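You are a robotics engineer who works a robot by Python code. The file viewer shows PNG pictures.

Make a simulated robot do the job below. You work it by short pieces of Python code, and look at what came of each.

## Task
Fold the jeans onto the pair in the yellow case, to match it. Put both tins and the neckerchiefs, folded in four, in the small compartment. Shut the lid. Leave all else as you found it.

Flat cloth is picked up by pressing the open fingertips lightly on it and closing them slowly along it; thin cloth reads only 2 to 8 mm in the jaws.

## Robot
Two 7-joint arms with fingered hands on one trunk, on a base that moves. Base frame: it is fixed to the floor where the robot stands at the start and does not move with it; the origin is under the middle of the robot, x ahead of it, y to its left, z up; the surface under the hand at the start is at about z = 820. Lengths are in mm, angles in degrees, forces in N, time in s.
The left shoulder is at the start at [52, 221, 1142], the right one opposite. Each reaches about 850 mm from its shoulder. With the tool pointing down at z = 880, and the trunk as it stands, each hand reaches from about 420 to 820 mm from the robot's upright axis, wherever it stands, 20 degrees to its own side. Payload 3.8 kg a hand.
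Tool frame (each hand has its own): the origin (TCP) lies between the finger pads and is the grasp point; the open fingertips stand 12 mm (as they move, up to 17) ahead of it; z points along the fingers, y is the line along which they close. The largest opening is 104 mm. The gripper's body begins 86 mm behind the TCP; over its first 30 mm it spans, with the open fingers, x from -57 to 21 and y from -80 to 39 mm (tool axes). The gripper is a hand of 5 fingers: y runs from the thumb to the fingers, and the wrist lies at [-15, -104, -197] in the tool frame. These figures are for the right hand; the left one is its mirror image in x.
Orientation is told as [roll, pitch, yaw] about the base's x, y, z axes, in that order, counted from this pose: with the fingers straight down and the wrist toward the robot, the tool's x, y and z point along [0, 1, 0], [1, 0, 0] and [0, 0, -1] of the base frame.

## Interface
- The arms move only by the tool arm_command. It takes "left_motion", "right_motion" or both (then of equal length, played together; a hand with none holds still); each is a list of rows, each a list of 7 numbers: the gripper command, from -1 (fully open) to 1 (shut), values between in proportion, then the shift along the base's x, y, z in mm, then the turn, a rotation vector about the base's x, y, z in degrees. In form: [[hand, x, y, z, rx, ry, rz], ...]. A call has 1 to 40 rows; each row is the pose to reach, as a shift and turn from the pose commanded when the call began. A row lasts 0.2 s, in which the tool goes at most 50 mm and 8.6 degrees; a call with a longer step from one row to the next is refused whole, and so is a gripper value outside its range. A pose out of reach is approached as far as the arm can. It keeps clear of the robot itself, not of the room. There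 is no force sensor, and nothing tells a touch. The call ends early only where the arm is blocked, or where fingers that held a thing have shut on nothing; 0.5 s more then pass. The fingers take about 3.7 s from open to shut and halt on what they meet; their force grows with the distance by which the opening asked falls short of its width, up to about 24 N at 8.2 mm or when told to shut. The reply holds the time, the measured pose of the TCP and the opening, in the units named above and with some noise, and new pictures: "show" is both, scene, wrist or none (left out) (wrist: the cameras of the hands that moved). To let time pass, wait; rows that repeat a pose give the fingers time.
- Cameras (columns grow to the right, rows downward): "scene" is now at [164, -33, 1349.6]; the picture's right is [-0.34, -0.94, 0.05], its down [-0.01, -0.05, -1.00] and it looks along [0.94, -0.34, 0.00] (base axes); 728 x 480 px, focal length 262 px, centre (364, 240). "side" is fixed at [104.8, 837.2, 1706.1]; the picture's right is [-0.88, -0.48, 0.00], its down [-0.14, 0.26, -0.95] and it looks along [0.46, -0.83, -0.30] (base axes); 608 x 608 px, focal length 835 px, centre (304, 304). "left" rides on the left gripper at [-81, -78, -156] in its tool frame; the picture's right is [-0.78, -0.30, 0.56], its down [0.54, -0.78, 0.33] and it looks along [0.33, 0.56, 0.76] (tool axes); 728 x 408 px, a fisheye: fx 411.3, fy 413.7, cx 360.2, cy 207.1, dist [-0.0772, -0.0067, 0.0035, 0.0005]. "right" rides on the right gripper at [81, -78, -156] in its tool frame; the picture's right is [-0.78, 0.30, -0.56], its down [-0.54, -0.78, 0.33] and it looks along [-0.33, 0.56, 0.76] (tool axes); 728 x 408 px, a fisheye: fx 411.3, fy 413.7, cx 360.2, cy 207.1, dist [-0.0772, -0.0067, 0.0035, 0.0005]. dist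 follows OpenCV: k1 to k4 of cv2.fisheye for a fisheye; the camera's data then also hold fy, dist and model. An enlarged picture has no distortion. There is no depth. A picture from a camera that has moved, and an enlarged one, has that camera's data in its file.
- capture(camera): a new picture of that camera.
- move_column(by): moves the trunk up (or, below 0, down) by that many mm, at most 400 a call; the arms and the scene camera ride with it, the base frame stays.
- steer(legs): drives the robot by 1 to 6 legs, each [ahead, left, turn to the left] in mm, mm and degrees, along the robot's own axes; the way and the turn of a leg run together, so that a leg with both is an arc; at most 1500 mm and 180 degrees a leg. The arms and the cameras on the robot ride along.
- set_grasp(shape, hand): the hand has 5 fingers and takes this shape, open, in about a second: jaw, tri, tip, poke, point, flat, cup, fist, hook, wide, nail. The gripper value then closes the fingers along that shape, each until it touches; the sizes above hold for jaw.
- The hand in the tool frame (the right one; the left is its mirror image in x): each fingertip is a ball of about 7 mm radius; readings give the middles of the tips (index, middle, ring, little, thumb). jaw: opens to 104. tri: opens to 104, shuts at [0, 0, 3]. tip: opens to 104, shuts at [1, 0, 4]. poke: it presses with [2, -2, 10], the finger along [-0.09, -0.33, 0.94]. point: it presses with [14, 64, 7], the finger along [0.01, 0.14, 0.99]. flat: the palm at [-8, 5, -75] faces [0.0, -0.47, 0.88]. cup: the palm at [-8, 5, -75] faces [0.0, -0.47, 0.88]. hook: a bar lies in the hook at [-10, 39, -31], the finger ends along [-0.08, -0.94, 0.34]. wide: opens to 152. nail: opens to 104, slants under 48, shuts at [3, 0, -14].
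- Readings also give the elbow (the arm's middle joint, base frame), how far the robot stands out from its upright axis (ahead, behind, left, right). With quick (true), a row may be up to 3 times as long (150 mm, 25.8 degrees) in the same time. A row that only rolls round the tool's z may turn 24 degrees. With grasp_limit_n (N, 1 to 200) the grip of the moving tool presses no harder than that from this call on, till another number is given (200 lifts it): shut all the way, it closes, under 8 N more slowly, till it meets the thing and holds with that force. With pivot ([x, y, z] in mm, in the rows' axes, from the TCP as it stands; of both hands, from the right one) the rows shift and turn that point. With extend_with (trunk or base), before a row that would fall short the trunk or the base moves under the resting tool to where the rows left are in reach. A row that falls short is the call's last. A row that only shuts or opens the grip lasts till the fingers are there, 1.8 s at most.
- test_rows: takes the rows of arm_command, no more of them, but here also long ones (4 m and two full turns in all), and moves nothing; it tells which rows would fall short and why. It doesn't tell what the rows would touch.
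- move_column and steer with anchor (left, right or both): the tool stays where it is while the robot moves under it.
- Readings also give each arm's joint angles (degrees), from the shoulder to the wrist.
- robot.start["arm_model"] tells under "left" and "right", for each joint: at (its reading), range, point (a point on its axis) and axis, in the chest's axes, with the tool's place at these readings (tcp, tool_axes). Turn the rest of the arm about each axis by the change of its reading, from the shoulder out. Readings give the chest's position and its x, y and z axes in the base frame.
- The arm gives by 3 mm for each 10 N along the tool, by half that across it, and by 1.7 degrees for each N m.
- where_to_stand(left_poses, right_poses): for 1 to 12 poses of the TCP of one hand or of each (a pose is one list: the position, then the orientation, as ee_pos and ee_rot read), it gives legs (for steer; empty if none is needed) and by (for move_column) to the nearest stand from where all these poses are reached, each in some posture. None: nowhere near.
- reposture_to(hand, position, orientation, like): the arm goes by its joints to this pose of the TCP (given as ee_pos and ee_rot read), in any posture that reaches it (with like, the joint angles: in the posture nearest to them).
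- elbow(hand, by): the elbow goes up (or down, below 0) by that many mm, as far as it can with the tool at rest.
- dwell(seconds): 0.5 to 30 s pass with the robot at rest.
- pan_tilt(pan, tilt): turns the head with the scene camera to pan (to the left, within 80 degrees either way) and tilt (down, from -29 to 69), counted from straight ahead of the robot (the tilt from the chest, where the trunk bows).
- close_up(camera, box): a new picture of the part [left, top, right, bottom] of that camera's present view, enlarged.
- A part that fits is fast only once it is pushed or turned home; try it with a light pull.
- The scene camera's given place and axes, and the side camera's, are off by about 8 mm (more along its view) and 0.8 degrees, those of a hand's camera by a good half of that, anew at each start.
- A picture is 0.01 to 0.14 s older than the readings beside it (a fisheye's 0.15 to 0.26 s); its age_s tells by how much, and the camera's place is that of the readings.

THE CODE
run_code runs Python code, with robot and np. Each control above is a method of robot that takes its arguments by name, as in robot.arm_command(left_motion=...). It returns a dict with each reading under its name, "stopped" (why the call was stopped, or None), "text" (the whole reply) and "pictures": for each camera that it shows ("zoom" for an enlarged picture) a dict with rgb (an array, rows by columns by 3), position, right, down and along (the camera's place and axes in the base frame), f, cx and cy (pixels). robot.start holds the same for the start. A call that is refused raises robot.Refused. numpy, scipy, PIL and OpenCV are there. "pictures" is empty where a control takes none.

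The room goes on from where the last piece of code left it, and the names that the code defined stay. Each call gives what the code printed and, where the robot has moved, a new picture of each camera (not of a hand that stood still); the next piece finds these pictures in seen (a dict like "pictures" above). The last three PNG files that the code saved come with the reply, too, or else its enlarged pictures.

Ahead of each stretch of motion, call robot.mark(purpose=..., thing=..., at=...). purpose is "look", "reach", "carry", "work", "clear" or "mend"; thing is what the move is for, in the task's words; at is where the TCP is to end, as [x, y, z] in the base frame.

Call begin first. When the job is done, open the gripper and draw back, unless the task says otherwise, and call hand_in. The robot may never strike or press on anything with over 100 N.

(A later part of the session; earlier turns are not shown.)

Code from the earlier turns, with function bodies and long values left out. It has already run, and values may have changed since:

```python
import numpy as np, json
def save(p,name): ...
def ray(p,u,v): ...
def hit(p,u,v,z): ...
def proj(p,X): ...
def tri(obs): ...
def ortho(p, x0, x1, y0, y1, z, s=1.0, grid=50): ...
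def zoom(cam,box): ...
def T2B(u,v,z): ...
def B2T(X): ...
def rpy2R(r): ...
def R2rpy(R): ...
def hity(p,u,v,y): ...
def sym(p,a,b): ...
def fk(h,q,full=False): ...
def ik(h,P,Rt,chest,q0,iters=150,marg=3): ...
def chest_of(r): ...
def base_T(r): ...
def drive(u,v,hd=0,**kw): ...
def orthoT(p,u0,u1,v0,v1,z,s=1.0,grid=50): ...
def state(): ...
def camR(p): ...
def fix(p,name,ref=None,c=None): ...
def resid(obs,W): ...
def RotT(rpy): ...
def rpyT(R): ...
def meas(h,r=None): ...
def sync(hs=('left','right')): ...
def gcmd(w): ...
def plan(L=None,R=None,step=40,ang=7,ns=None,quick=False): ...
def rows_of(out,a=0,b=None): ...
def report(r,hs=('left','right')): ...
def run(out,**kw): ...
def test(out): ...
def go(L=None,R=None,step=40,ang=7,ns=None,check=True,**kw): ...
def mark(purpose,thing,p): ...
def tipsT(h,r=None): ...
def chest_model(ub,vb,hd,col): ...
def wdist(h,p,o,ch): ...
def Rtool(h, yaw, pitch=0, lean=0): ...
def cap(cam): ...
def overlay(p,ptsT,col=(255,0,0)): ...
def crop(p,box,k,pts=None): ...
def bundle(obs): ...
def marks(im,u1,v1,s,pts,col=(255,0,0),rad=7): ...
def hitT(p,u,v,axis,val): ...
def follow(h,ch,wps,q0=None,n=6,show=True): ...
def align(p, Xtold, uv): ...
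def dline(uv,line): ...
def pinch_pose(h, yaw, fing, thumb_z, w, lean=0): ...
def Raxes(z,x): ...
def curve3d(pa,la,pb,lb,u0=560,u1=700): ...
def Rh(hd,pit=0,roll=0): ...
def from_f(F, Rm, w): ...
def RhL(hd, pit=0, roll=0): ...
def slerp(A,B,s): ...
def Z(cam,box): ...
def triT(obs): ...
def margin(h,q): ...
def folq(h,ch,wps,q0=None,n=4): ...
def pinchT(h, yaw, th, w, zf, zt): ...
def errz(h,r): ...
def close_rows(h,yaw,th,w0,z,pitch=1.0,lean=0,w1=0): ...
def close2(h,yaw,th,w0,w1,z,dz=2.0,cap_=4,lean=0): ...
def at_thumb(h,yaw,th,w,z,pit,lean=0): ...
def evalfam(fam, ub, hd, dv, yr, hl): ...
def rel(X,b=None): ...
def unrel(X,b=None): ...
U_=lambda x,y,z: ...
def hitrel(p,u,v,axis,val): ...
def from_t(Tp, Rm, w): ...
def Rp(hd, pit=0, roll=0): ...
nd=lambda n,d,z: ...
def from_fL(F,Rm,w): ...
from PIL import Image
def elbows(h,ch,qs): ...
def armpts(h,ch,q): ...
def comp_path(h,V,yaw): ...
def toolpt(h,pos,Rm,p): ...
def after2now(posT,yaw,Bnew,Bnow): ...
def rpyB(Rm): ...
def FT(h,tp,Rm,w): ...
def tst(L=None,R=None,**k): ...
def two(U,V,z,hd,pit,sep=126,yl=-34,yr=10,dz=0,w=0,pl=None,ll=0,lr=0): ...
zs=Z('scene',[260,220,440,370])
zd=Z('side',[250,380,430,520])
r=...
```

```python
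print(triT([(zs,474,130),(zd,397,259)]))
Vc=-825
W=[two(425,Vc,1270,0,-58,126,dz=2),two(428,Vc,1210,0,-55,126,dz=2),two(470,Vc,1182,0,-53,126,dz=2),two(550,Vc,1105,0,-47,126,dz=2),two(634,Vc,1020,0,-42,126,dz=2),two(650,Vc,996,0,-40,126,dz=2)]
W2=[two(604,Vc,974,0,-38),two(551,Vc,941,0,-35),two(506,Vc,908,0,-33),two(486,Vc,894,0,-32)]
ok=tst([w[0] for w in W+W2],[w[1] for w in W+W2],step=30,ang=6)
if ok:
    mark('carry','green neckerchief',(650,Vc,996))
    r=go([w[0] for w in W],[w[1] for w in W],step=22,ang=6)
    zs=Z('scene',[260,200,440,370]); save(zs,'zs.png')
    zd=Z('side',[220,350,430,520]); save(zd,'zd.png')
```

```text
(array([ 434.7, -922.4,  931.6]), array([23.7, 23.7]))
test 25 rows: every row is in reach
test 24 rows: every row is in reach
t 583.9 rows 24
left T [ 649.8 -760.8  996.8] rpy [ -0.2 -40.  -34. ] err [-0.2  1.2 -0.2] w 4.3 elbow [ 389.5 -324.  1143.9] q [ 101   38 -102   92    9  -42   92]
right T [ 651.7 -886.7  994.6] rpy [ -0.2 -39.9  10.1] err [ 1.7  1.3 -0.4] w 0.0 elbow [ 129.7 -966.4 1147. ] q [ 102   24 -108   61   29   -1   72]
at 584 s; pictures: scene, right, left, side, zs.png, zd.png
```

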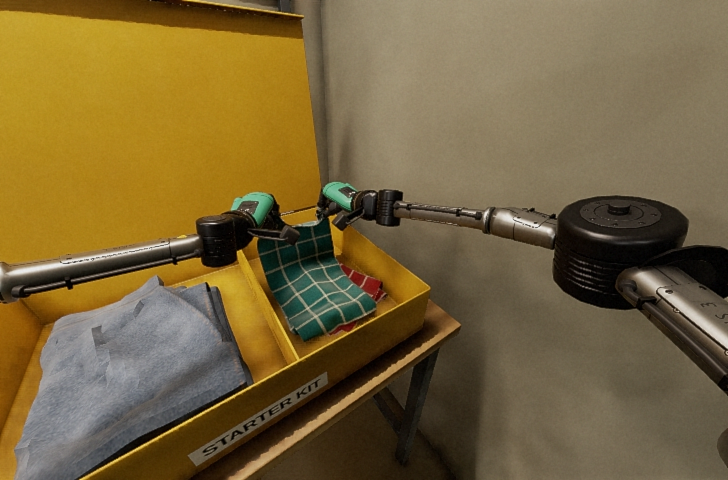

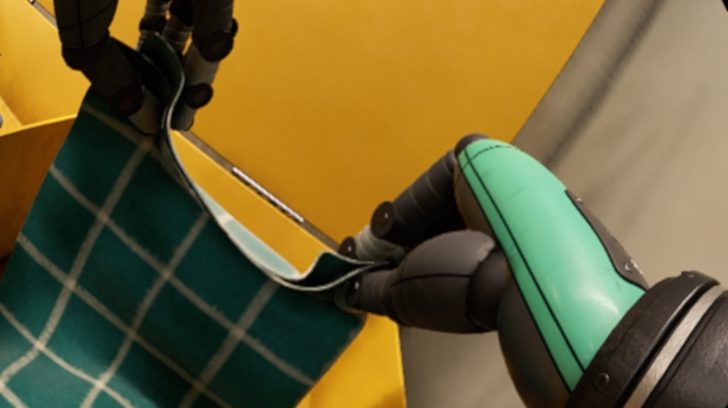

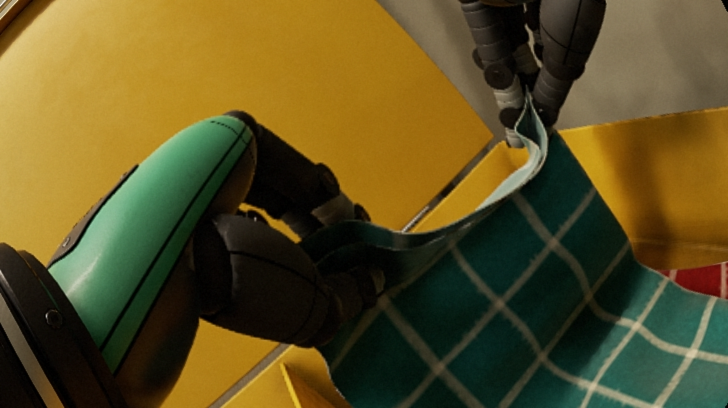

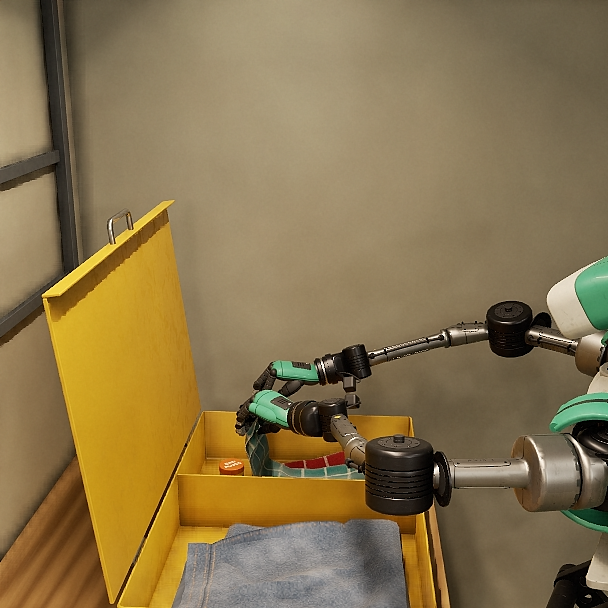

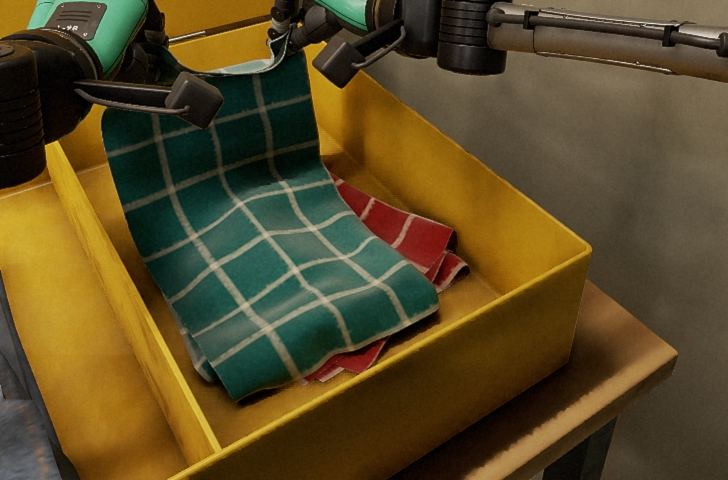

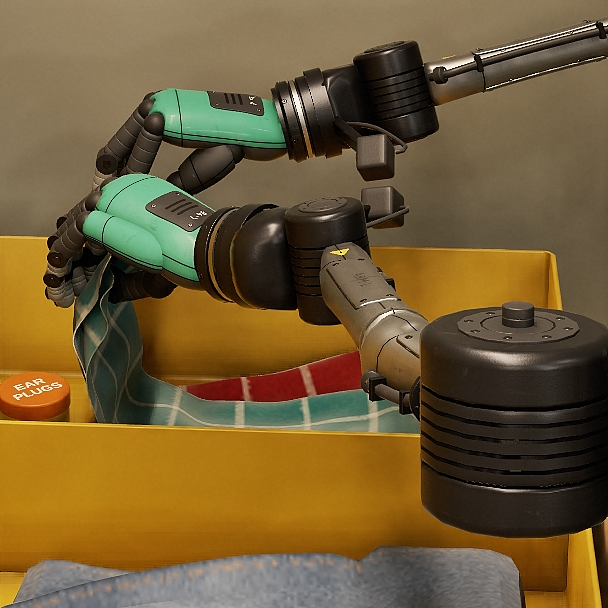

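```python
pl=cap('left'); pr=cap('right')
for n,(u,v) in dict(cornerL=(235,400),cornerL2=(208,380),cornerR=(438,310),hemM=(350,348),L1L=(210,365),L1R=(410,264),L2L=(168,300),L2R=(376,236),L3L=(144,259),L3R=(354,211),L4L=(126,210),L4R=(332,181)).items():
    print(n,hitT(zs,u,v,2,832),hitT(zs,u,v,2,848),hitT(zs,u,v,2,865))
print(triT([(zs,332,181),(zd,180,388)]),triT([(zs,354,211),(zd,240,401)]),triT([(zs,376,236),(zd,306,400)]),triT([(zs,410,264),(zd,372,400)]))
Image.fromarray(orthoT(zs,330,720,-980,-660,845,2,50)).save('o.png')
```

```text
cornerL [ 437.9 -725.5  832. ] [ 426.  -721.9  848. ] [ 413.3 -718.1  865. ]
cornerL2 [ 465.1 -716.   832. ] [ 452.3 -712.7  848. ] [ 438.7 -709.3  865. ]
cornerR [ 425.  -900.8  832. ] [ 413.6 -891.2  848. ] [ 401.4 -881.   865. ]
hemM [ 431.9 -819.5  832. ] [ 420.2 -812.7  848. ] [ 407.8 -805.5  865. ]
L1L [ 477.1 -722.5  832. ] [ 463.9 -719.   848. ] [ 449.8 -715.3  865. ]
L1R [ 482.2 -912.6  832. ] [ 468.8 -902.6  848. ] [ 454.5 -892.   865. ]
L2L [ 558.9 -719.1  832. ] [ 542.8 -715.7  848. ] [ 525.8 -712.2  865. ]
L2R [ 530.  -907.4  832. ] [ 514.9 -897.6  848. ] [ 498.9 -887.2  865. ]
L3L [ 617.9 -718.4  832. ] [ 599.8 -715.1  848. ] [ 580.6 -711.6  865. ]
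L3R [ 572.1 -909.1  832. ] [ 555.6 -899.3  848. ] [ 538.  -888.8  865. ]
L4L [ 693.8 -726.   832. ] [ 673.1 -722.4  848. ] [ 651.2 -718.6  865. ]
L4R [ 625.1 -915.2  832. ] [ 606.8 -905.2  848. ] [ 587.4 -894.5  865. ]
(array([ 607.4, -905.4,  846.6]), array([0.8, 0.8])) (array([ 562.8, -903.5,  839. ]), array([1.5, 1.5])) (array([ 513.9, -896.8,  845.9]), array([2.4, 2.4])) (array([ 465.8, -900.5,  846.5]), array([3.6, 3.6]))
at 584 s; pictures: o.png
```

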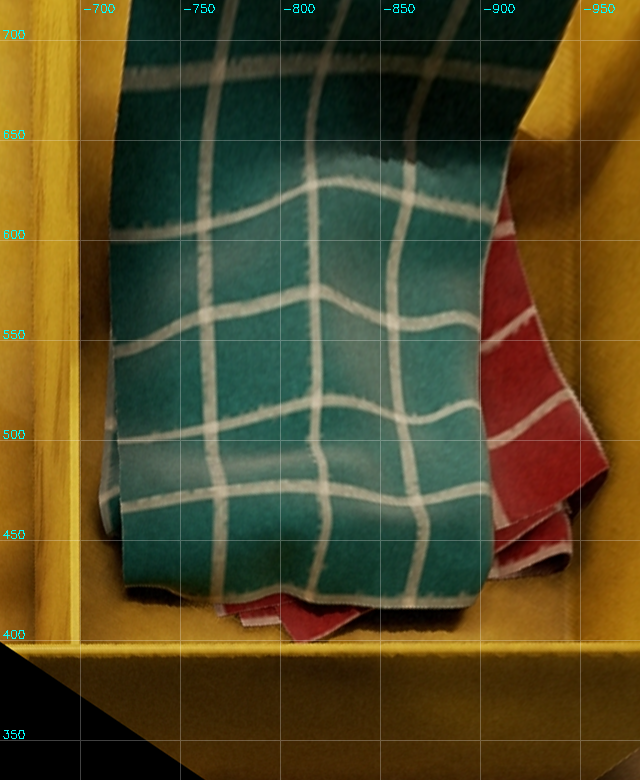

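```python
z=Z('scene',[285,305,345,350]); save(z,'z.png')
```

```text
at 584 s; pictures: z.png
```

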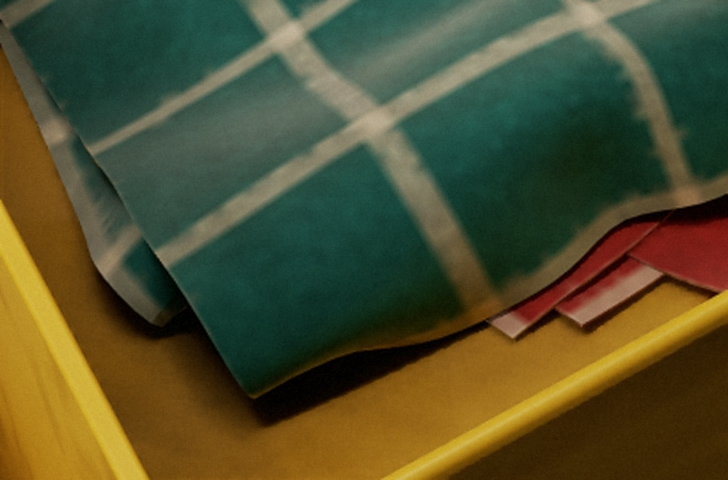

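```python
Vc=-821
W2=[two(630,Vc-3,984,0,-38),two(581,Vc-2,967,-1,-35),two(529,Vc,938,-2,-32),two(487,Vc,909,-3,-29),two(464,Vc,895,-3,-28)]
for w in W2[-1:]:
    for h,x in zip(('left','right'),w):
        print(h,x[0],[toolpt(h,x[0],x[1],p).round() for p in [(81,-78,-156),(-57,-30,-100),(0,-80,-116),(0,-68,-80),(-57,35,-65),(-50,5,-12)]])
ok=tst([w[0] for w in W2],[w[1] for w in W2],step=22,ang=6)
if ok:
    mark('work','green neckerchief',(464,Vc,895))
    r=go([w[0] for w in W2],[w[1] for w in W2],step=22,ang=6)
    zs=Z('scene',[260,230,440,370]); save(zs,'zs.png')
    zd=Z('side',[240,380,440,520]); save(zd,'zd.png')
```

```text
left (np.float64(467.29716524330547), np.float64(-758.0863393104619), np.float64(895.0)) [array([ 305., -737.,  996.]), array([ 443., -668.,  969.]), array([ 367., -683.,  960.]), array([ 389., -699.,  934.]), array([ 502., -713.,  969.]), array([ 496., -717.,  908.])]
right (np.float64(460.70283475669453), np.float64(-883.9136606895381), np.float64(895.0)) [array([ 310., -821.,  996.]), array([ 395., -949.,  969.]), array([ 337., -899.,  960.]), array([ 364., -896.,  934.]), array([ 468., -940.,  969.]), array([ 466., -934.,  908.])]
test 13 rows: every row is in reach
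test 13 rows: every row is in reach
t 587.1 rows 13
left T [ 466.9 -756.7  895. ] rpy [ -0.3 -27.9 -36.9] err [-0.4  1.3  0. ] w 4.3 elbow [ 387.8 -323.1 1114. ] q [  94   38 -107  118    9  -65   96]
right T [ 461.4 -882.5  895. ] rpy [ -0.2 -28.1   7. ] err [0.7 1.4 0. ] w 0.0 elbow [   -6.7 -1048.5  1119. ] q [  94   55 -105  108   16  -23   74]
at 587 s; pictures: scene, right, left, side, zs.png, zd.png
```

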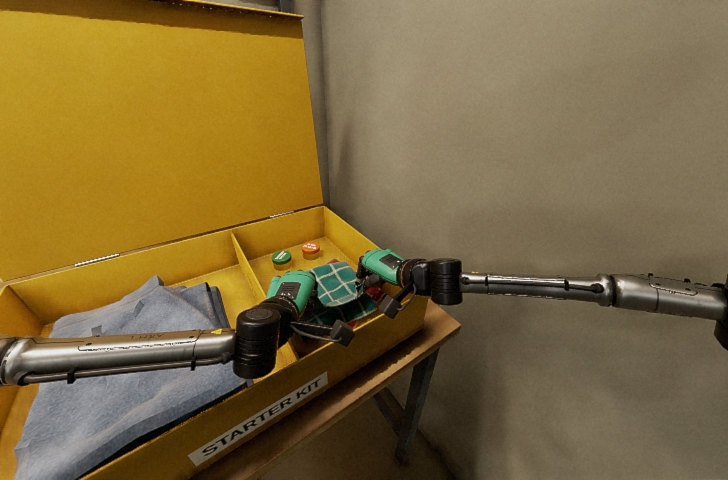

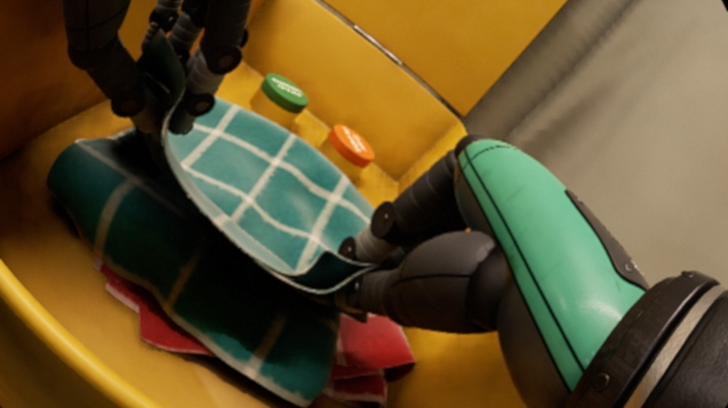

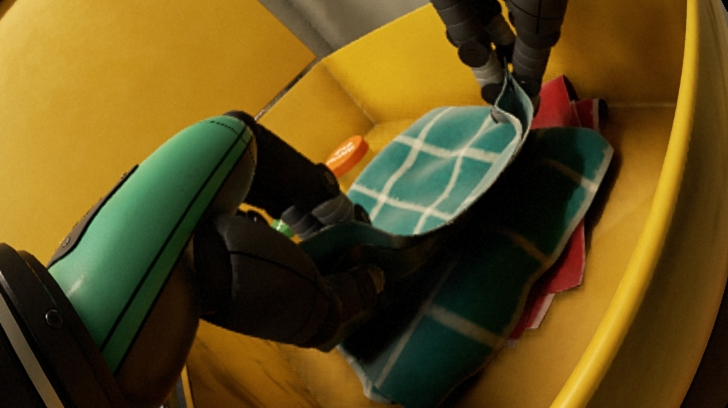

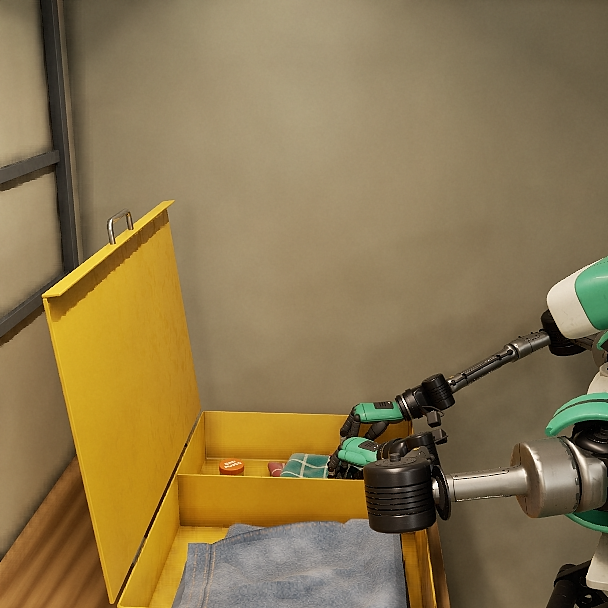

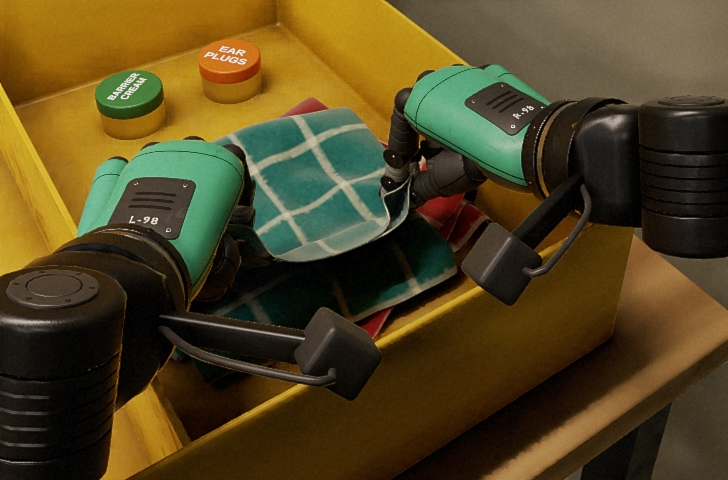

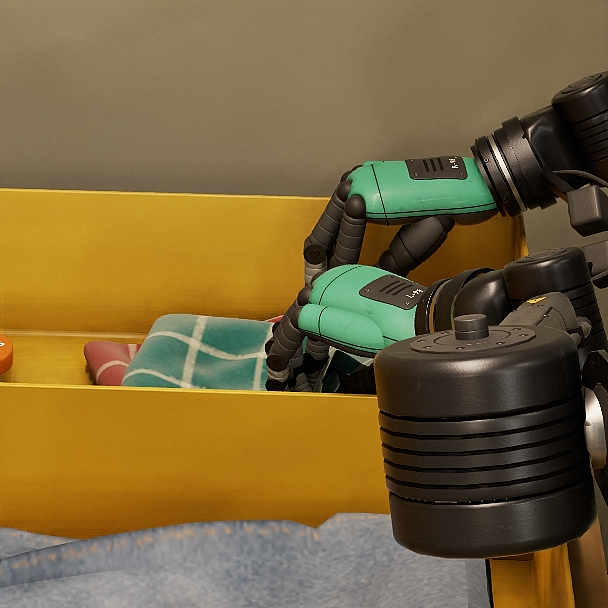

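```python
pl=cap('left'); pr=cap('right')
print('lower R corner',triT([(zs,458,272),(pl,613,152)]))
print('lower hem line1',triT([(zs,412,290),(pl,596,190),(pr,250,368)]))
print('top hem line1',triT([(zs,381,218),(pl,497,162),(pr,296,272)]))
print('top hem line2',triT([(zs,305,253),(pl,438,228),(pr,218,228)]))
print('top x11',triT([(zs,344,188),(pl,462,152),(pr,310,237)]))
print('top x21',triT([(zs,313,142),(pl,417,144),(pr,331,200)]))
print('top x12',triT([(zs,283,212),(pl,430,212),(pr,246,203)]))
print('crest',hitT(zs,290,118,2,868),hitT(zs,290,118,2,880), hitT(zd,140,345,1,-850))
print('lowL',hitT(pl,372,398,2,832),hitT(pl,425,407,2,832))
```

```text
lower R corner (array([ 426.2, -905.6,  829.3]), array([0.2, 0.2]))
lower hem line1 (array([ 422.7, -864.5,  841.3]), array([0.7, 4.2, 4.7]))
top hem line1 (array([ 472.4, -862. ,  867.6]), array([8.5, 6.8, 4.1]))
top hem line2 (array([ 481. , -811.9,  859.7]), array([6.2, 9.3, 4.1]))
top x11 (array([ 504.3, -860.2,  871.5]), array([1.7, 1.7, 2.2]))
top x21 (array([ 555.5, -864.8,  874.4]), array([1.1, 1. , 0.3]))
top x12 (array([ 519.3, -820.9,  855. ]), array([0.8, 1.6, 1. ]))
crest [ 597.5 -869.   868. ] [ 583.3 -862.1  880. ] [ 593.5 -850.   876.8]
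lowL [ 477.6 -709.2  832. ] [ 442.7 -724.   832. ]
at 587 s; pictures: none, as the robot has not moved
```

```python
mark('work','green neckerchief',(428,-824,894))
w=two(428,-824,894,-3,-26,132)
r=go([w[0]],[w[1]],ns=[4])
zs=Z('scene',[260,230,440,370]); save(zs,'zs.png')
zd=Z('side',[240,380,440,520]); save(zd,'zd.png')
pl=cap('left'); pr=cap('right')
```

```text
test 4 rows: every row is in reach
t 588.5 rows 4
left T [ 431.  -757.2  894.4] rpy [ -0.1 -26.1 -37. ] err [-0.5  0.9  0.4] w 4.3 elbow [ 389.  -332.6 1115.1] q [  95   36 -107  122   11  -70   97]
right T [ 425.2 -887.9  893.4] rpy [  0.2 -26.2   6.8] err [ 0.7  2.  -0.6] w 0.0 elbow [  -37.8 -1056.1  1126.1] q [  96   62 -108  115   19  -24   71]
at 589 s; pictures: scene, right, left, side, zs.png, zd.png
```

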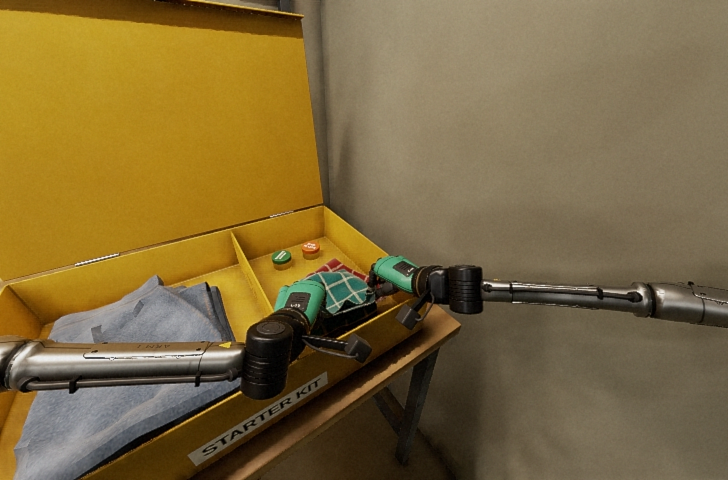

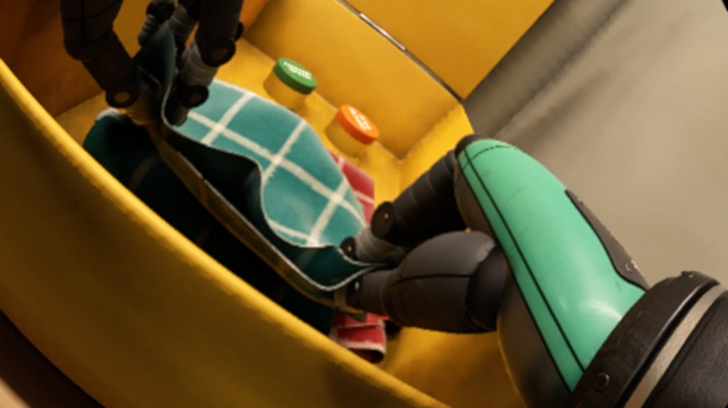

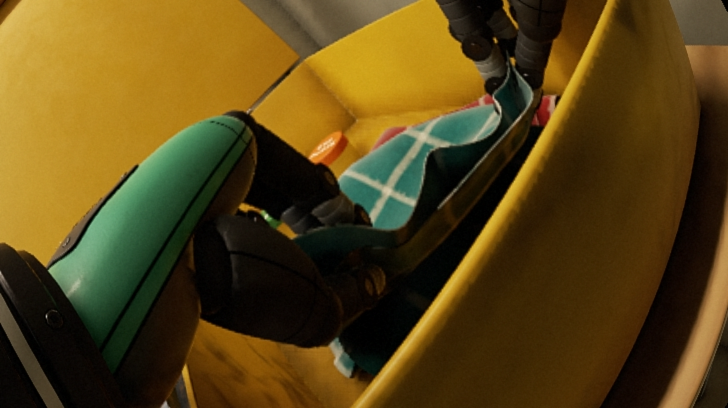

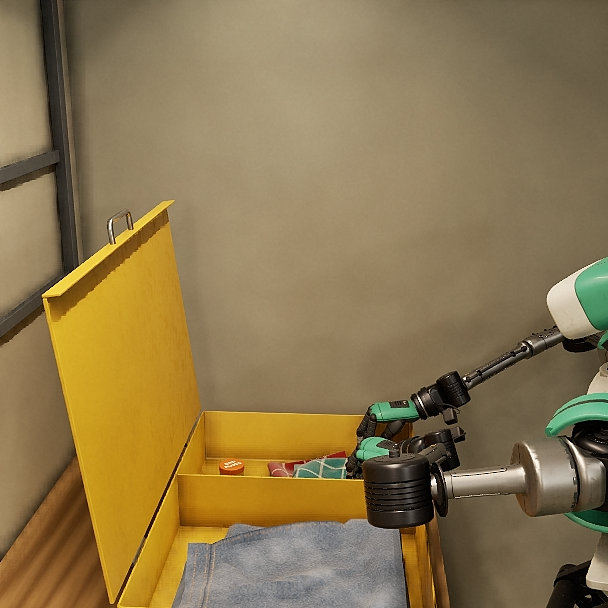

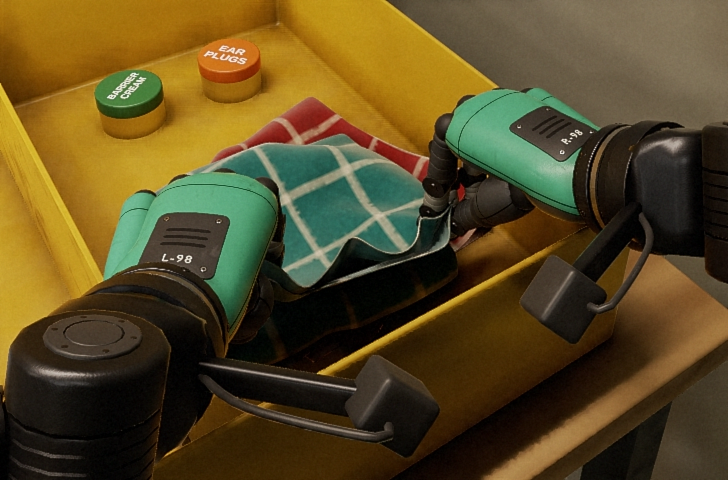

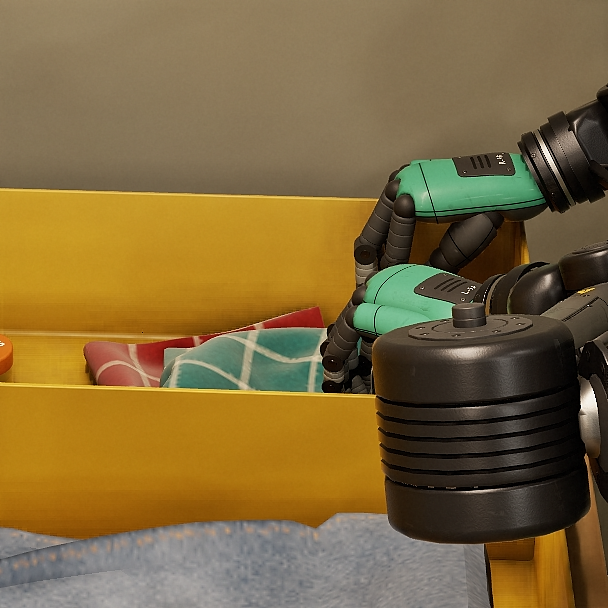

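```python
print('x11',triT([(zs,381,217),(pr,335,199)]),'x12',triT([(zs,330,258),(pr,276,161)]),'low R',hitT(zs,457,272,2,830))
mark('clear','green neckerchief',(400,-824,1020))
W=[two(428,-824,896,-3,-26,132,w=18),two(425,-824,900,-3,-25,132,w=26),two(418,-824,925,-3,-24,134,w=32),two(412,-824,970,-3,-24,140,w=36),two(405,-815,1040,-3,-28,165,w=40)]
r=go([w[0] for w in W],[w[1] for w in W],ns=[4,2,2,2,2])
zs=Z('scene',[260,230,440,370]); save(zs,'zs.png')
zd=Z('side',[240,380,440,520]); save(zd,'zd.png')
```

```text
x11 (array([ 430.1, -849. ,  915.3]), array([7.1, 7.1])) x12 (array([ 432.8, -815.9,  905.3]), array([12.7, 12.7])) low R [ 425.8 -904.2  830. ]
test 12 rows: every row is in reach
t 593.6 rows 12
left T [ 408.7 -731.6 1040.4] rpy [ -0.1 -27.9 -37. ] err [-0.6  1.   0.4] w 39.1 elbow [ 381.9 -298.4 1181. ] q [109  43 -94 134  32 -78  88]
right T [ 401.4 -896.2 1040.4] rpy [ -0.1 -28.    6.9] err [0.8 1.2 0.4] w 39.1 elbow [  -85.1 -1056.   1189.1] q [ 126   69 -115  123   56  -28   47]
at 594 s; pictures: scene, right, left, side, zs.png, zd.png
```

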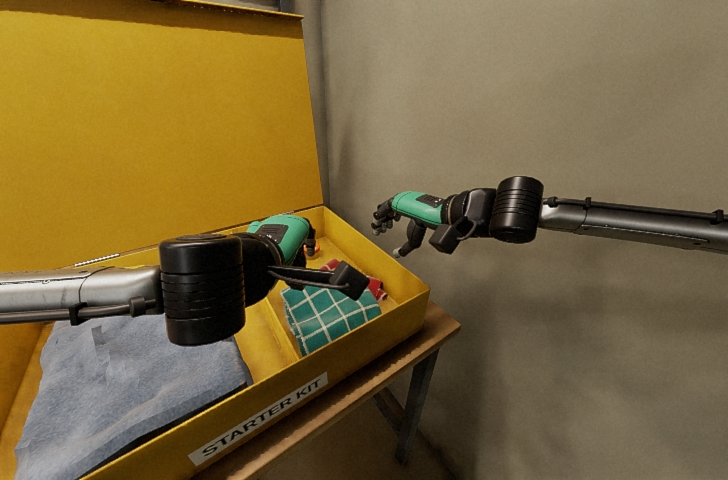

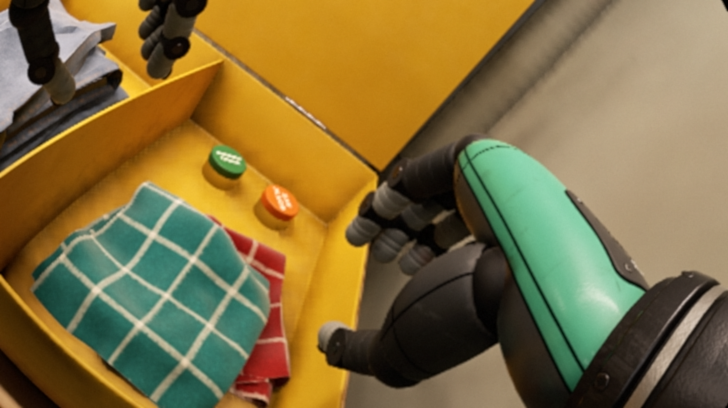

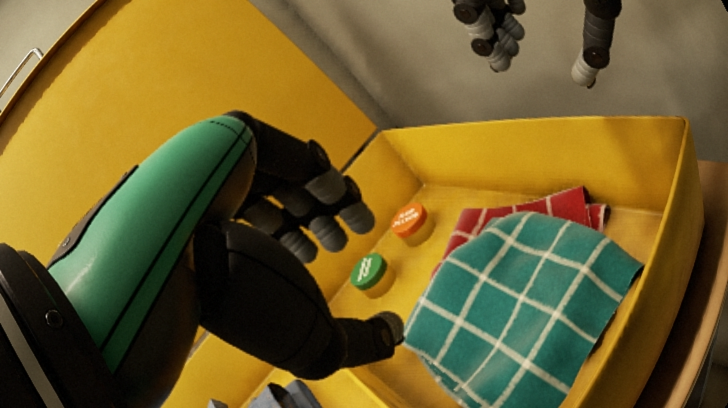

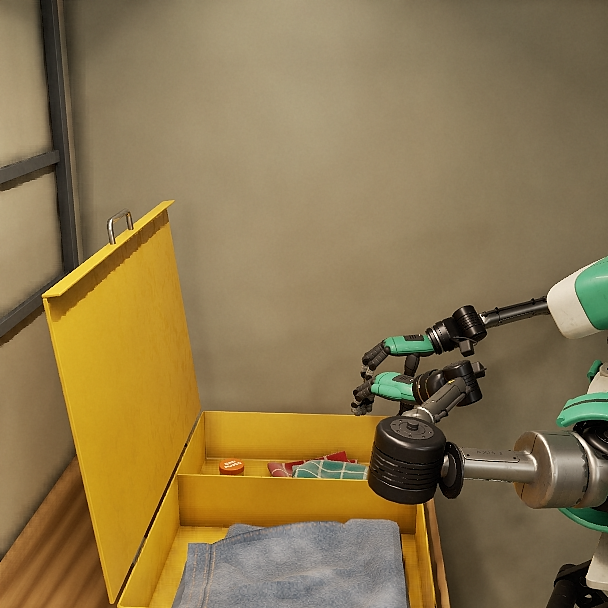

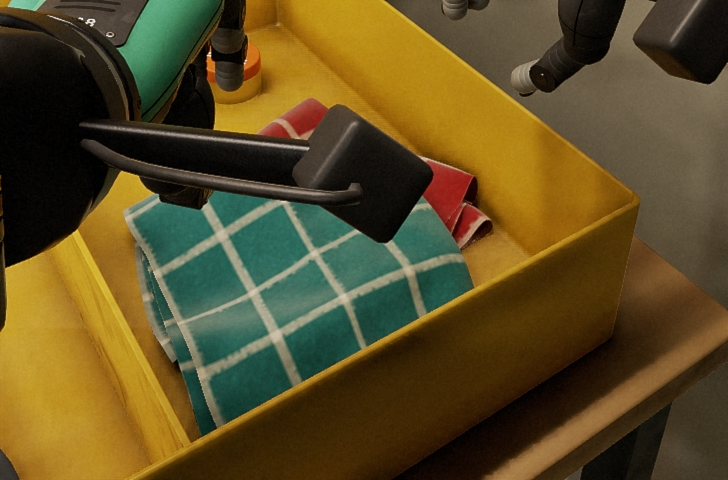

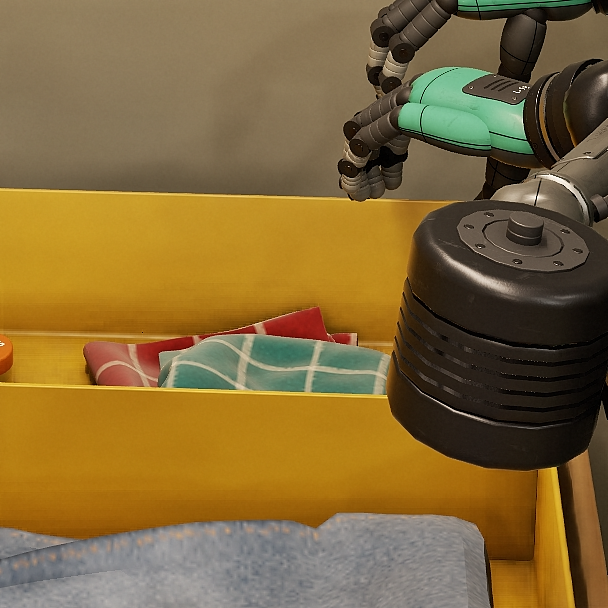

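```python
a=Z('right',[10,150,310,408]); b=Z('left',[390,160,680,408]); save(a,'a.png'); save(b,'b.png')
o=np.hstack([orthoT(a,330,680,-980,-660,852,1.6,50),orthoT(b,330,680,-980,-660,852,1.6,50)]); Image.fromarray(o).save('o.png')
```

```text
at 594 s; pictures: a.png, b.png, o.png
```

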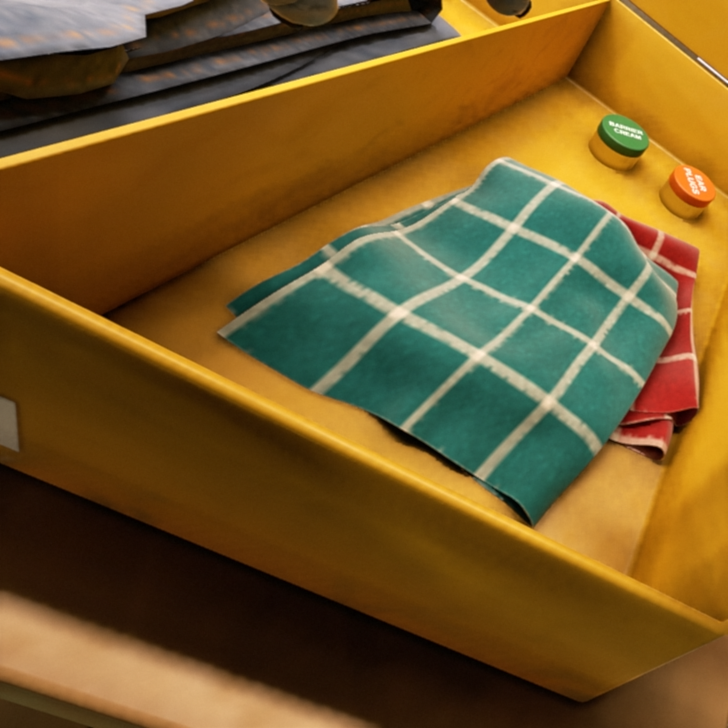

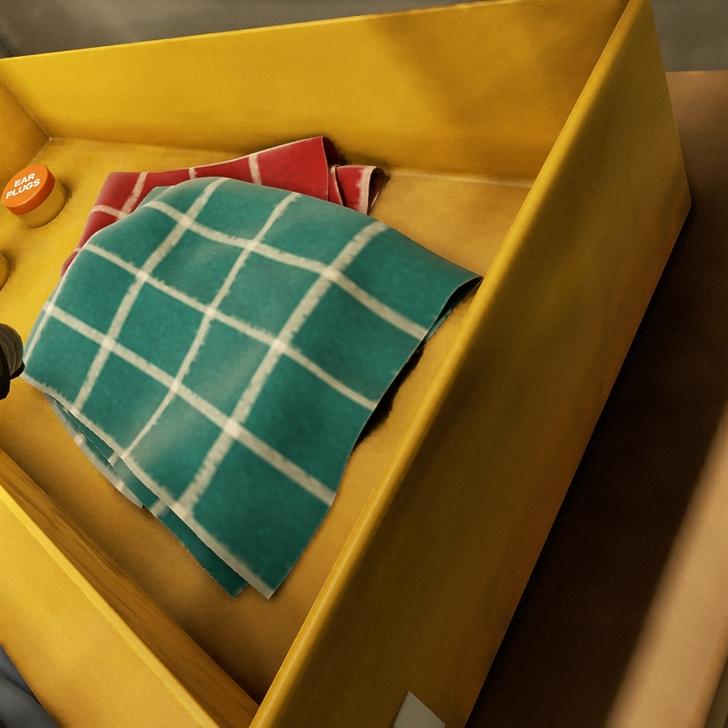

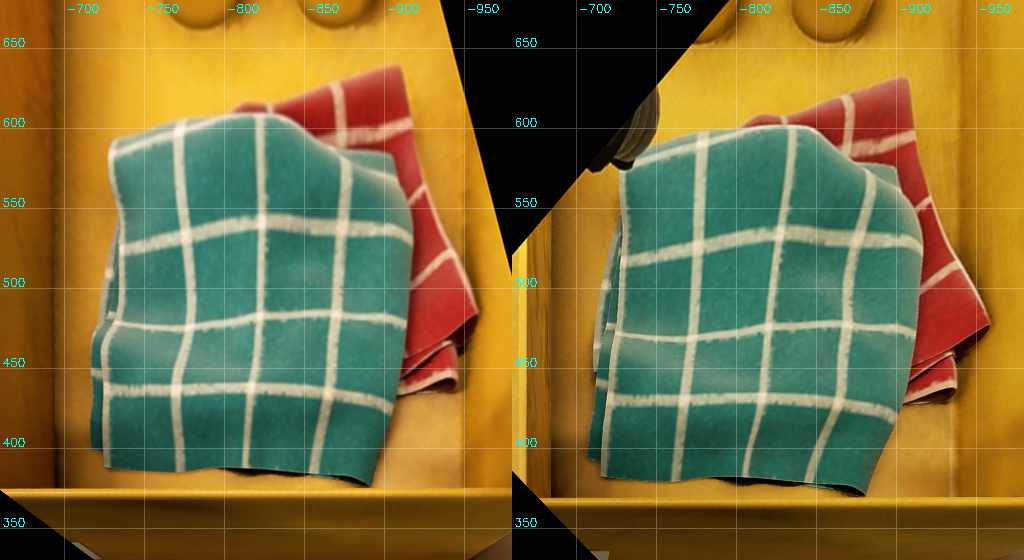

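```python
print('top',triT([(a,219,334),(b,268,598)]),'2nd',triT([(a,228,305),(b,233,596)]),'lowest',triT([(zs,172,362),(b,143,508)]))
print('top R',triT([(a,533,526),(b,482,278)]))
for n,pa,pb in [('x11',(551,402),(332,274)),('x12',(481,355),(281,343)),('x13',(399,313),(233,428)),('x21',(594,344),(252,247)),('x22',(531,310),(210,312)),('x23',(463,279),(176,385)),('x31',(631,294),(187,222)),('x32',(577,257),(142,276)),('x33',(513,227),(108,343)),('crestL',(503,158),(24,378))]:
    print(n,triT([(a,*pa),(b,*pb)]))
c=Z('left',[400,320,520,408]); save(c,'c.png')
d=Z('scene',[275,285,335,360]); save(d,'d.png')
```

```text
top (array([ 399.3, -716.1,  822.7]), array([2.4, 2.4])) 2nd (array([ 410.8, -707.2,  824.9]), array([2.8, 2.8])) lowest (array([ 451.4, -711.3,  846.4]), array([0.6, 0.6]))
top R (array([ 384.3, -896.4,  825.8]), array([3., 3.]))
x11 (array([ 433.8, -866.7,  847.7]), array([3.4, 3.4]))
x12 (array([ 435. , -818.1,  851.9]), array([3.2, 3.2]))
x13 (array([ 436.8, -769. ,  845.9]), array([2.9, 2.9]))
x21 (array([ 482. , -870.3,  849.8]), array([3.4, 3.4]))
x22 (array([ 484.7, -823.2,  844.3]), array([2.3, 2.3]))
x23 (array([ 484.1, -776.8,  835.9]), array([2.6, 2.6]))
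x31 (array([ 529.3, -873.4,  857.9]), array([4.4, 4.4]))
x32 (array([ 531.8, -824.8,  858.7]), array([3., 3.]))
x33 (array([ 529.1, -776.3,  852. ]), array([2.8, 2.8]))
crestL (array([ 587.1, -728.7,  844.4]), array([6.6, 6.6]))
at 594 s; pictures: c.png, d.png
```

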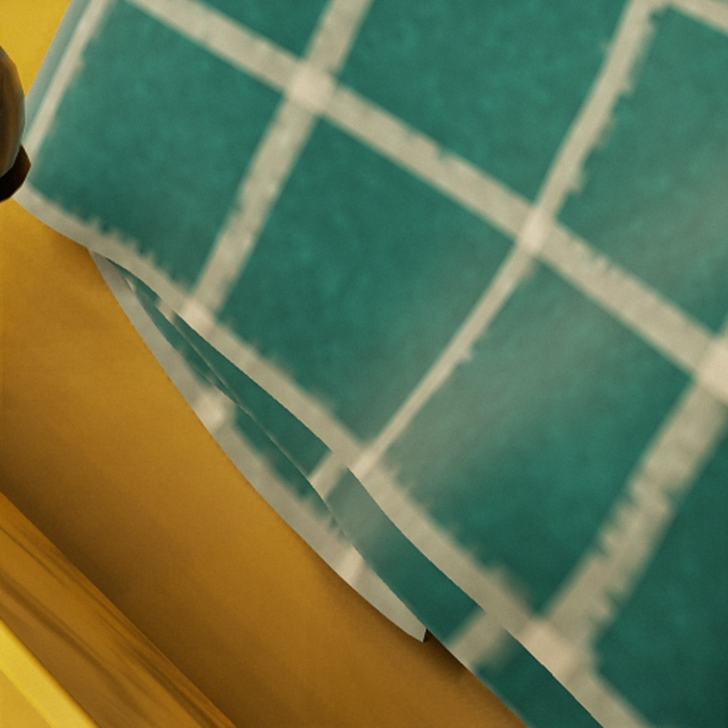

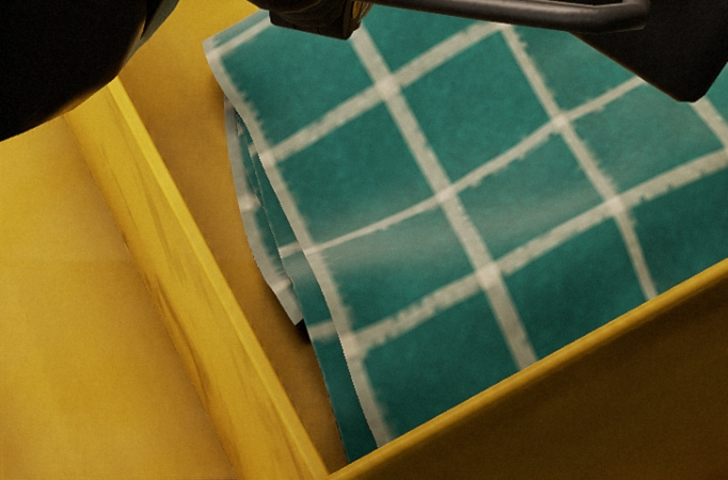

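```python
RLs=Rtool('left',-35,-22,0); RRs=Rtool('right',8,-22,0)
Ls=[FT('left',(500,-748,930),RLs,30),FT('left',(517,-752,862),RLs,26),FT('left',(519,-752,841),RLs,26)]
Rs=[FT('right',(500,-885,935),RRs,30),FT('right',(517,-886,868),RRs,26),FT('right',(519,-886,847),RRs,26)]
for h,x in (('left',Ls[-1]),('right',Rs[-1])):
    print(h,np.round(x[0]),[toolpt(h,x[0],x[1],p).round() for p in [(81,-78,-156),(-57,-30,-100),(0,-80,-116),(0,-68,-80),(-57,35,-65),(-50,20,-12),(-15,-104,-197),(-60,-104,-197)]])
```

```text
left [ 534. -762.  851.] [array([ 380., -754.,  967.]), array([ 513., -678.,  933.]), array([ 438., -695.,  929.]), array([ 458., -709.,  900.]), array([ 573., -720.,  925.]), array([ 574., -730.,  870.]), array([ 403., -652.,  995.]), array([ 429., -616.,  995.])]
right [ 537. -883.  857.] [array([ 396., -821.,  973.]), array([ 480., -949.,  939.]), array([ 420., -900.,  935.]), array([ 445., -896.,  906.]), array([ 553., -939.,  931.]), array([ 558., -931.,  876.]), array([ 370., -922., 1001.]), array([ 377., -967., 1001.])]
at 594 s; pictures: none, as the robot has not moved
```

```python
RRs=Rtool('right',4,-8,0)
Rs=[((470,-876,980),Rtool('right',6,-18,0),22),((510,-867,890),RRs,4),((514,-866,868),RRs,4),((516,-866,852),RRs,4),((533,-866,852),RRs,4)]
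Ls=[((430,-670,1080),Rtool('left',-35,-30,0),45)]+[((450,-620,1100),Rtool('left',-35,-30,0),50)]*4
print([toolpt('right',Rs[-1][0],RRs,p).round() for p in [(81,-78,-156),(-57,-30,-100),(0,-80,-116),(-57,35,-65),(-60,-104,-197)]])
o=plan(Ls,Rs,ns=[3,4,2,2,3])
if test(o):
    mark('mend','green neckerchief',(533,-866,852))
    r=run(o); print(r['right_fingertips'])
    zs=Z('scene',[260,230,440,370]); save(zs,'zs.png')
    b=Z('left',[330,120,728,408]); save(b,'b.png')
```

```text
[array([ 429., -792.,  996.]), array([ 493., -926.,  947.]), array([ 438., -873.,  956.]), array([ 563., -921.,  921.]), array([ 407., -935., 1033.])]
test 14 rows: every row is in reach
t 597.6 rows 14
left T [ 449.2 -618.4 1100.2] rpy [ -0.  -29.8 -35.2] err [-0.8  1.6  0.2] w 49.3 elbow [ 316.4 -170.9 1176. ] q [114  71 -88 143  45 -67  72]
right T [ 534.5 -864.3  851.9] rpy [ 0.2 -8.1  4.1] err [ 1.5  1.7 -0.1] w 3.4 elbow [ 114.8 -979.3 1162.1] q [ 106   27 -120   79   71  -25   43]
[[6.0, 8.3, 3.6], [-11.0, 9.2, 3.4], [-27.8, 9.8, 0.7], [-43.2, 12.1, -12.3], [0.0, -9.7, 2.8]]
at 598 s; pictures: scene, right, left, side, zs.png, b.png
```

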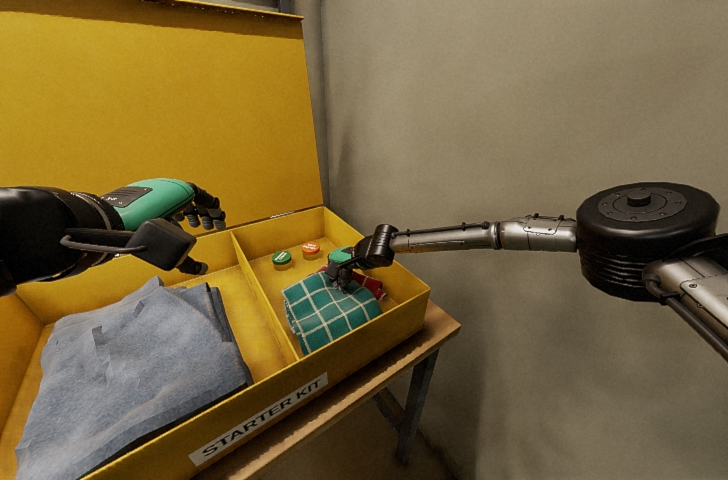

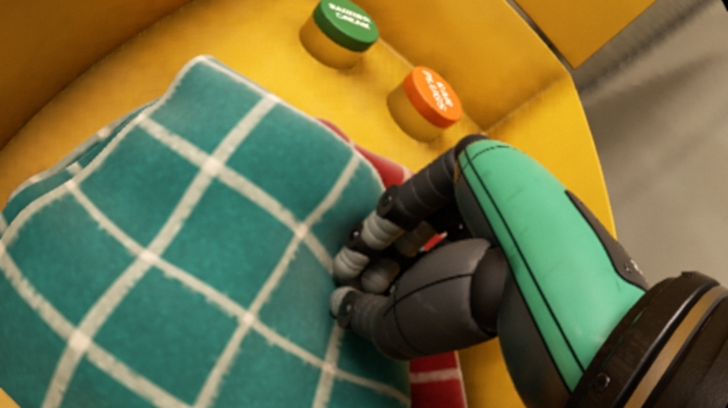

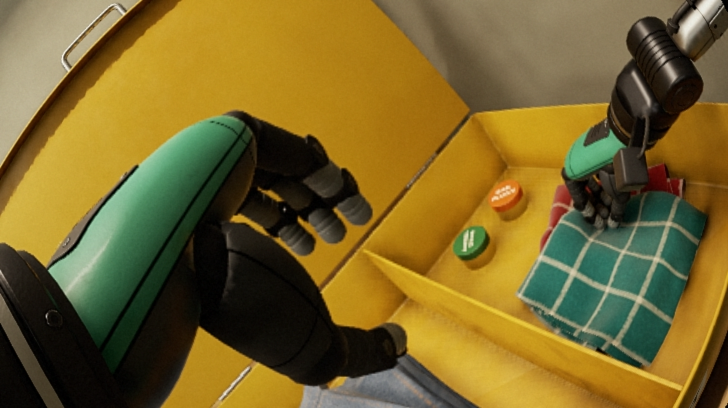

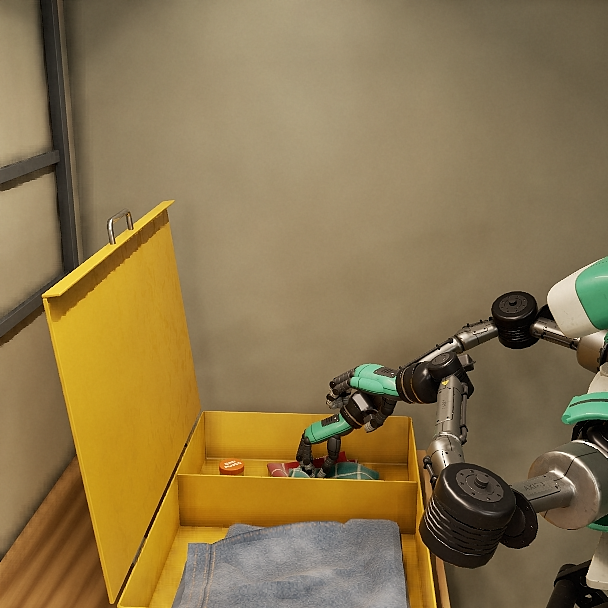

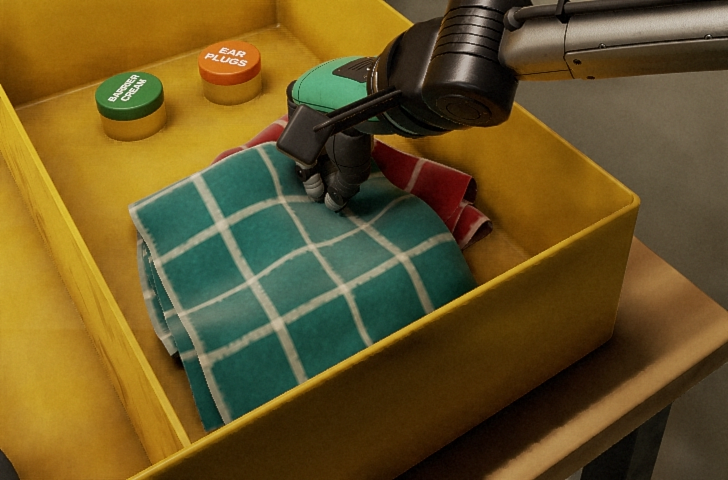

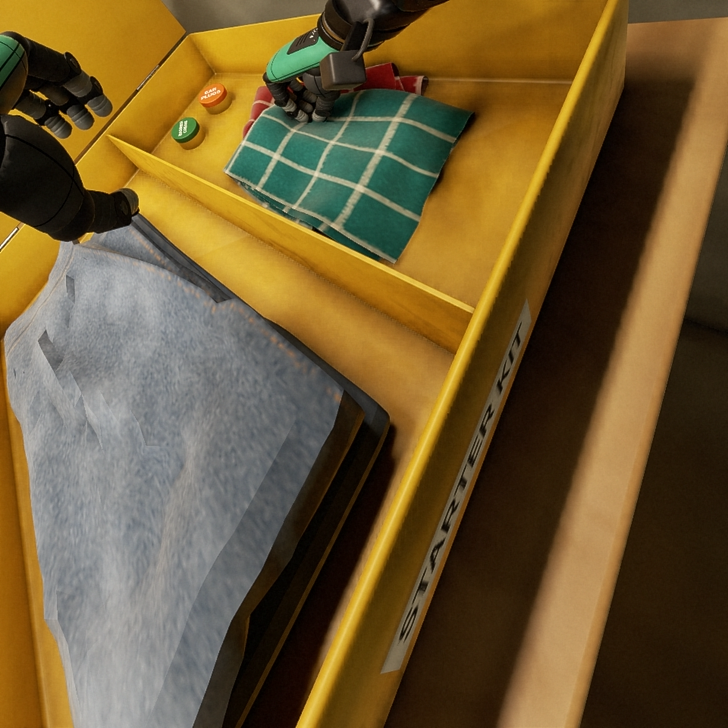

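```python
z_prev=zs
r=go(R=[((536,-866,850),RRs,4),((559,-866,850),RRs,4)],ns=[1,4])
zs=Z('scene',[260,230,440,370]); save(zs,'zs.png')
b=Z('left',[500,170,728,390]); save(b,'b.png')
Image.fromarray(np.hstack([orthoT(z_prev,330,680,-980,-660,848,1.6,50),orthoT(zs,330,680,-980,-660,848,1.6,50),orthoT(b,330,680,-980,-660,840,1.6,50)])).save('o.png')
```

```text
test 5 rows: every row is in reach
t 599.0 rows 5
right T [ 559.7 -864.7  850.1] rpy [ 0.1 -8.1  4.1] err [0.7 1.3 0.1] w 4.3 elbow [ 132.5 -963.1 1152.1] q [ 103   23 -118   70   79  -25   34]
at 599 s; pictures: scene, right, side, zs.png, b.png, o.png
```

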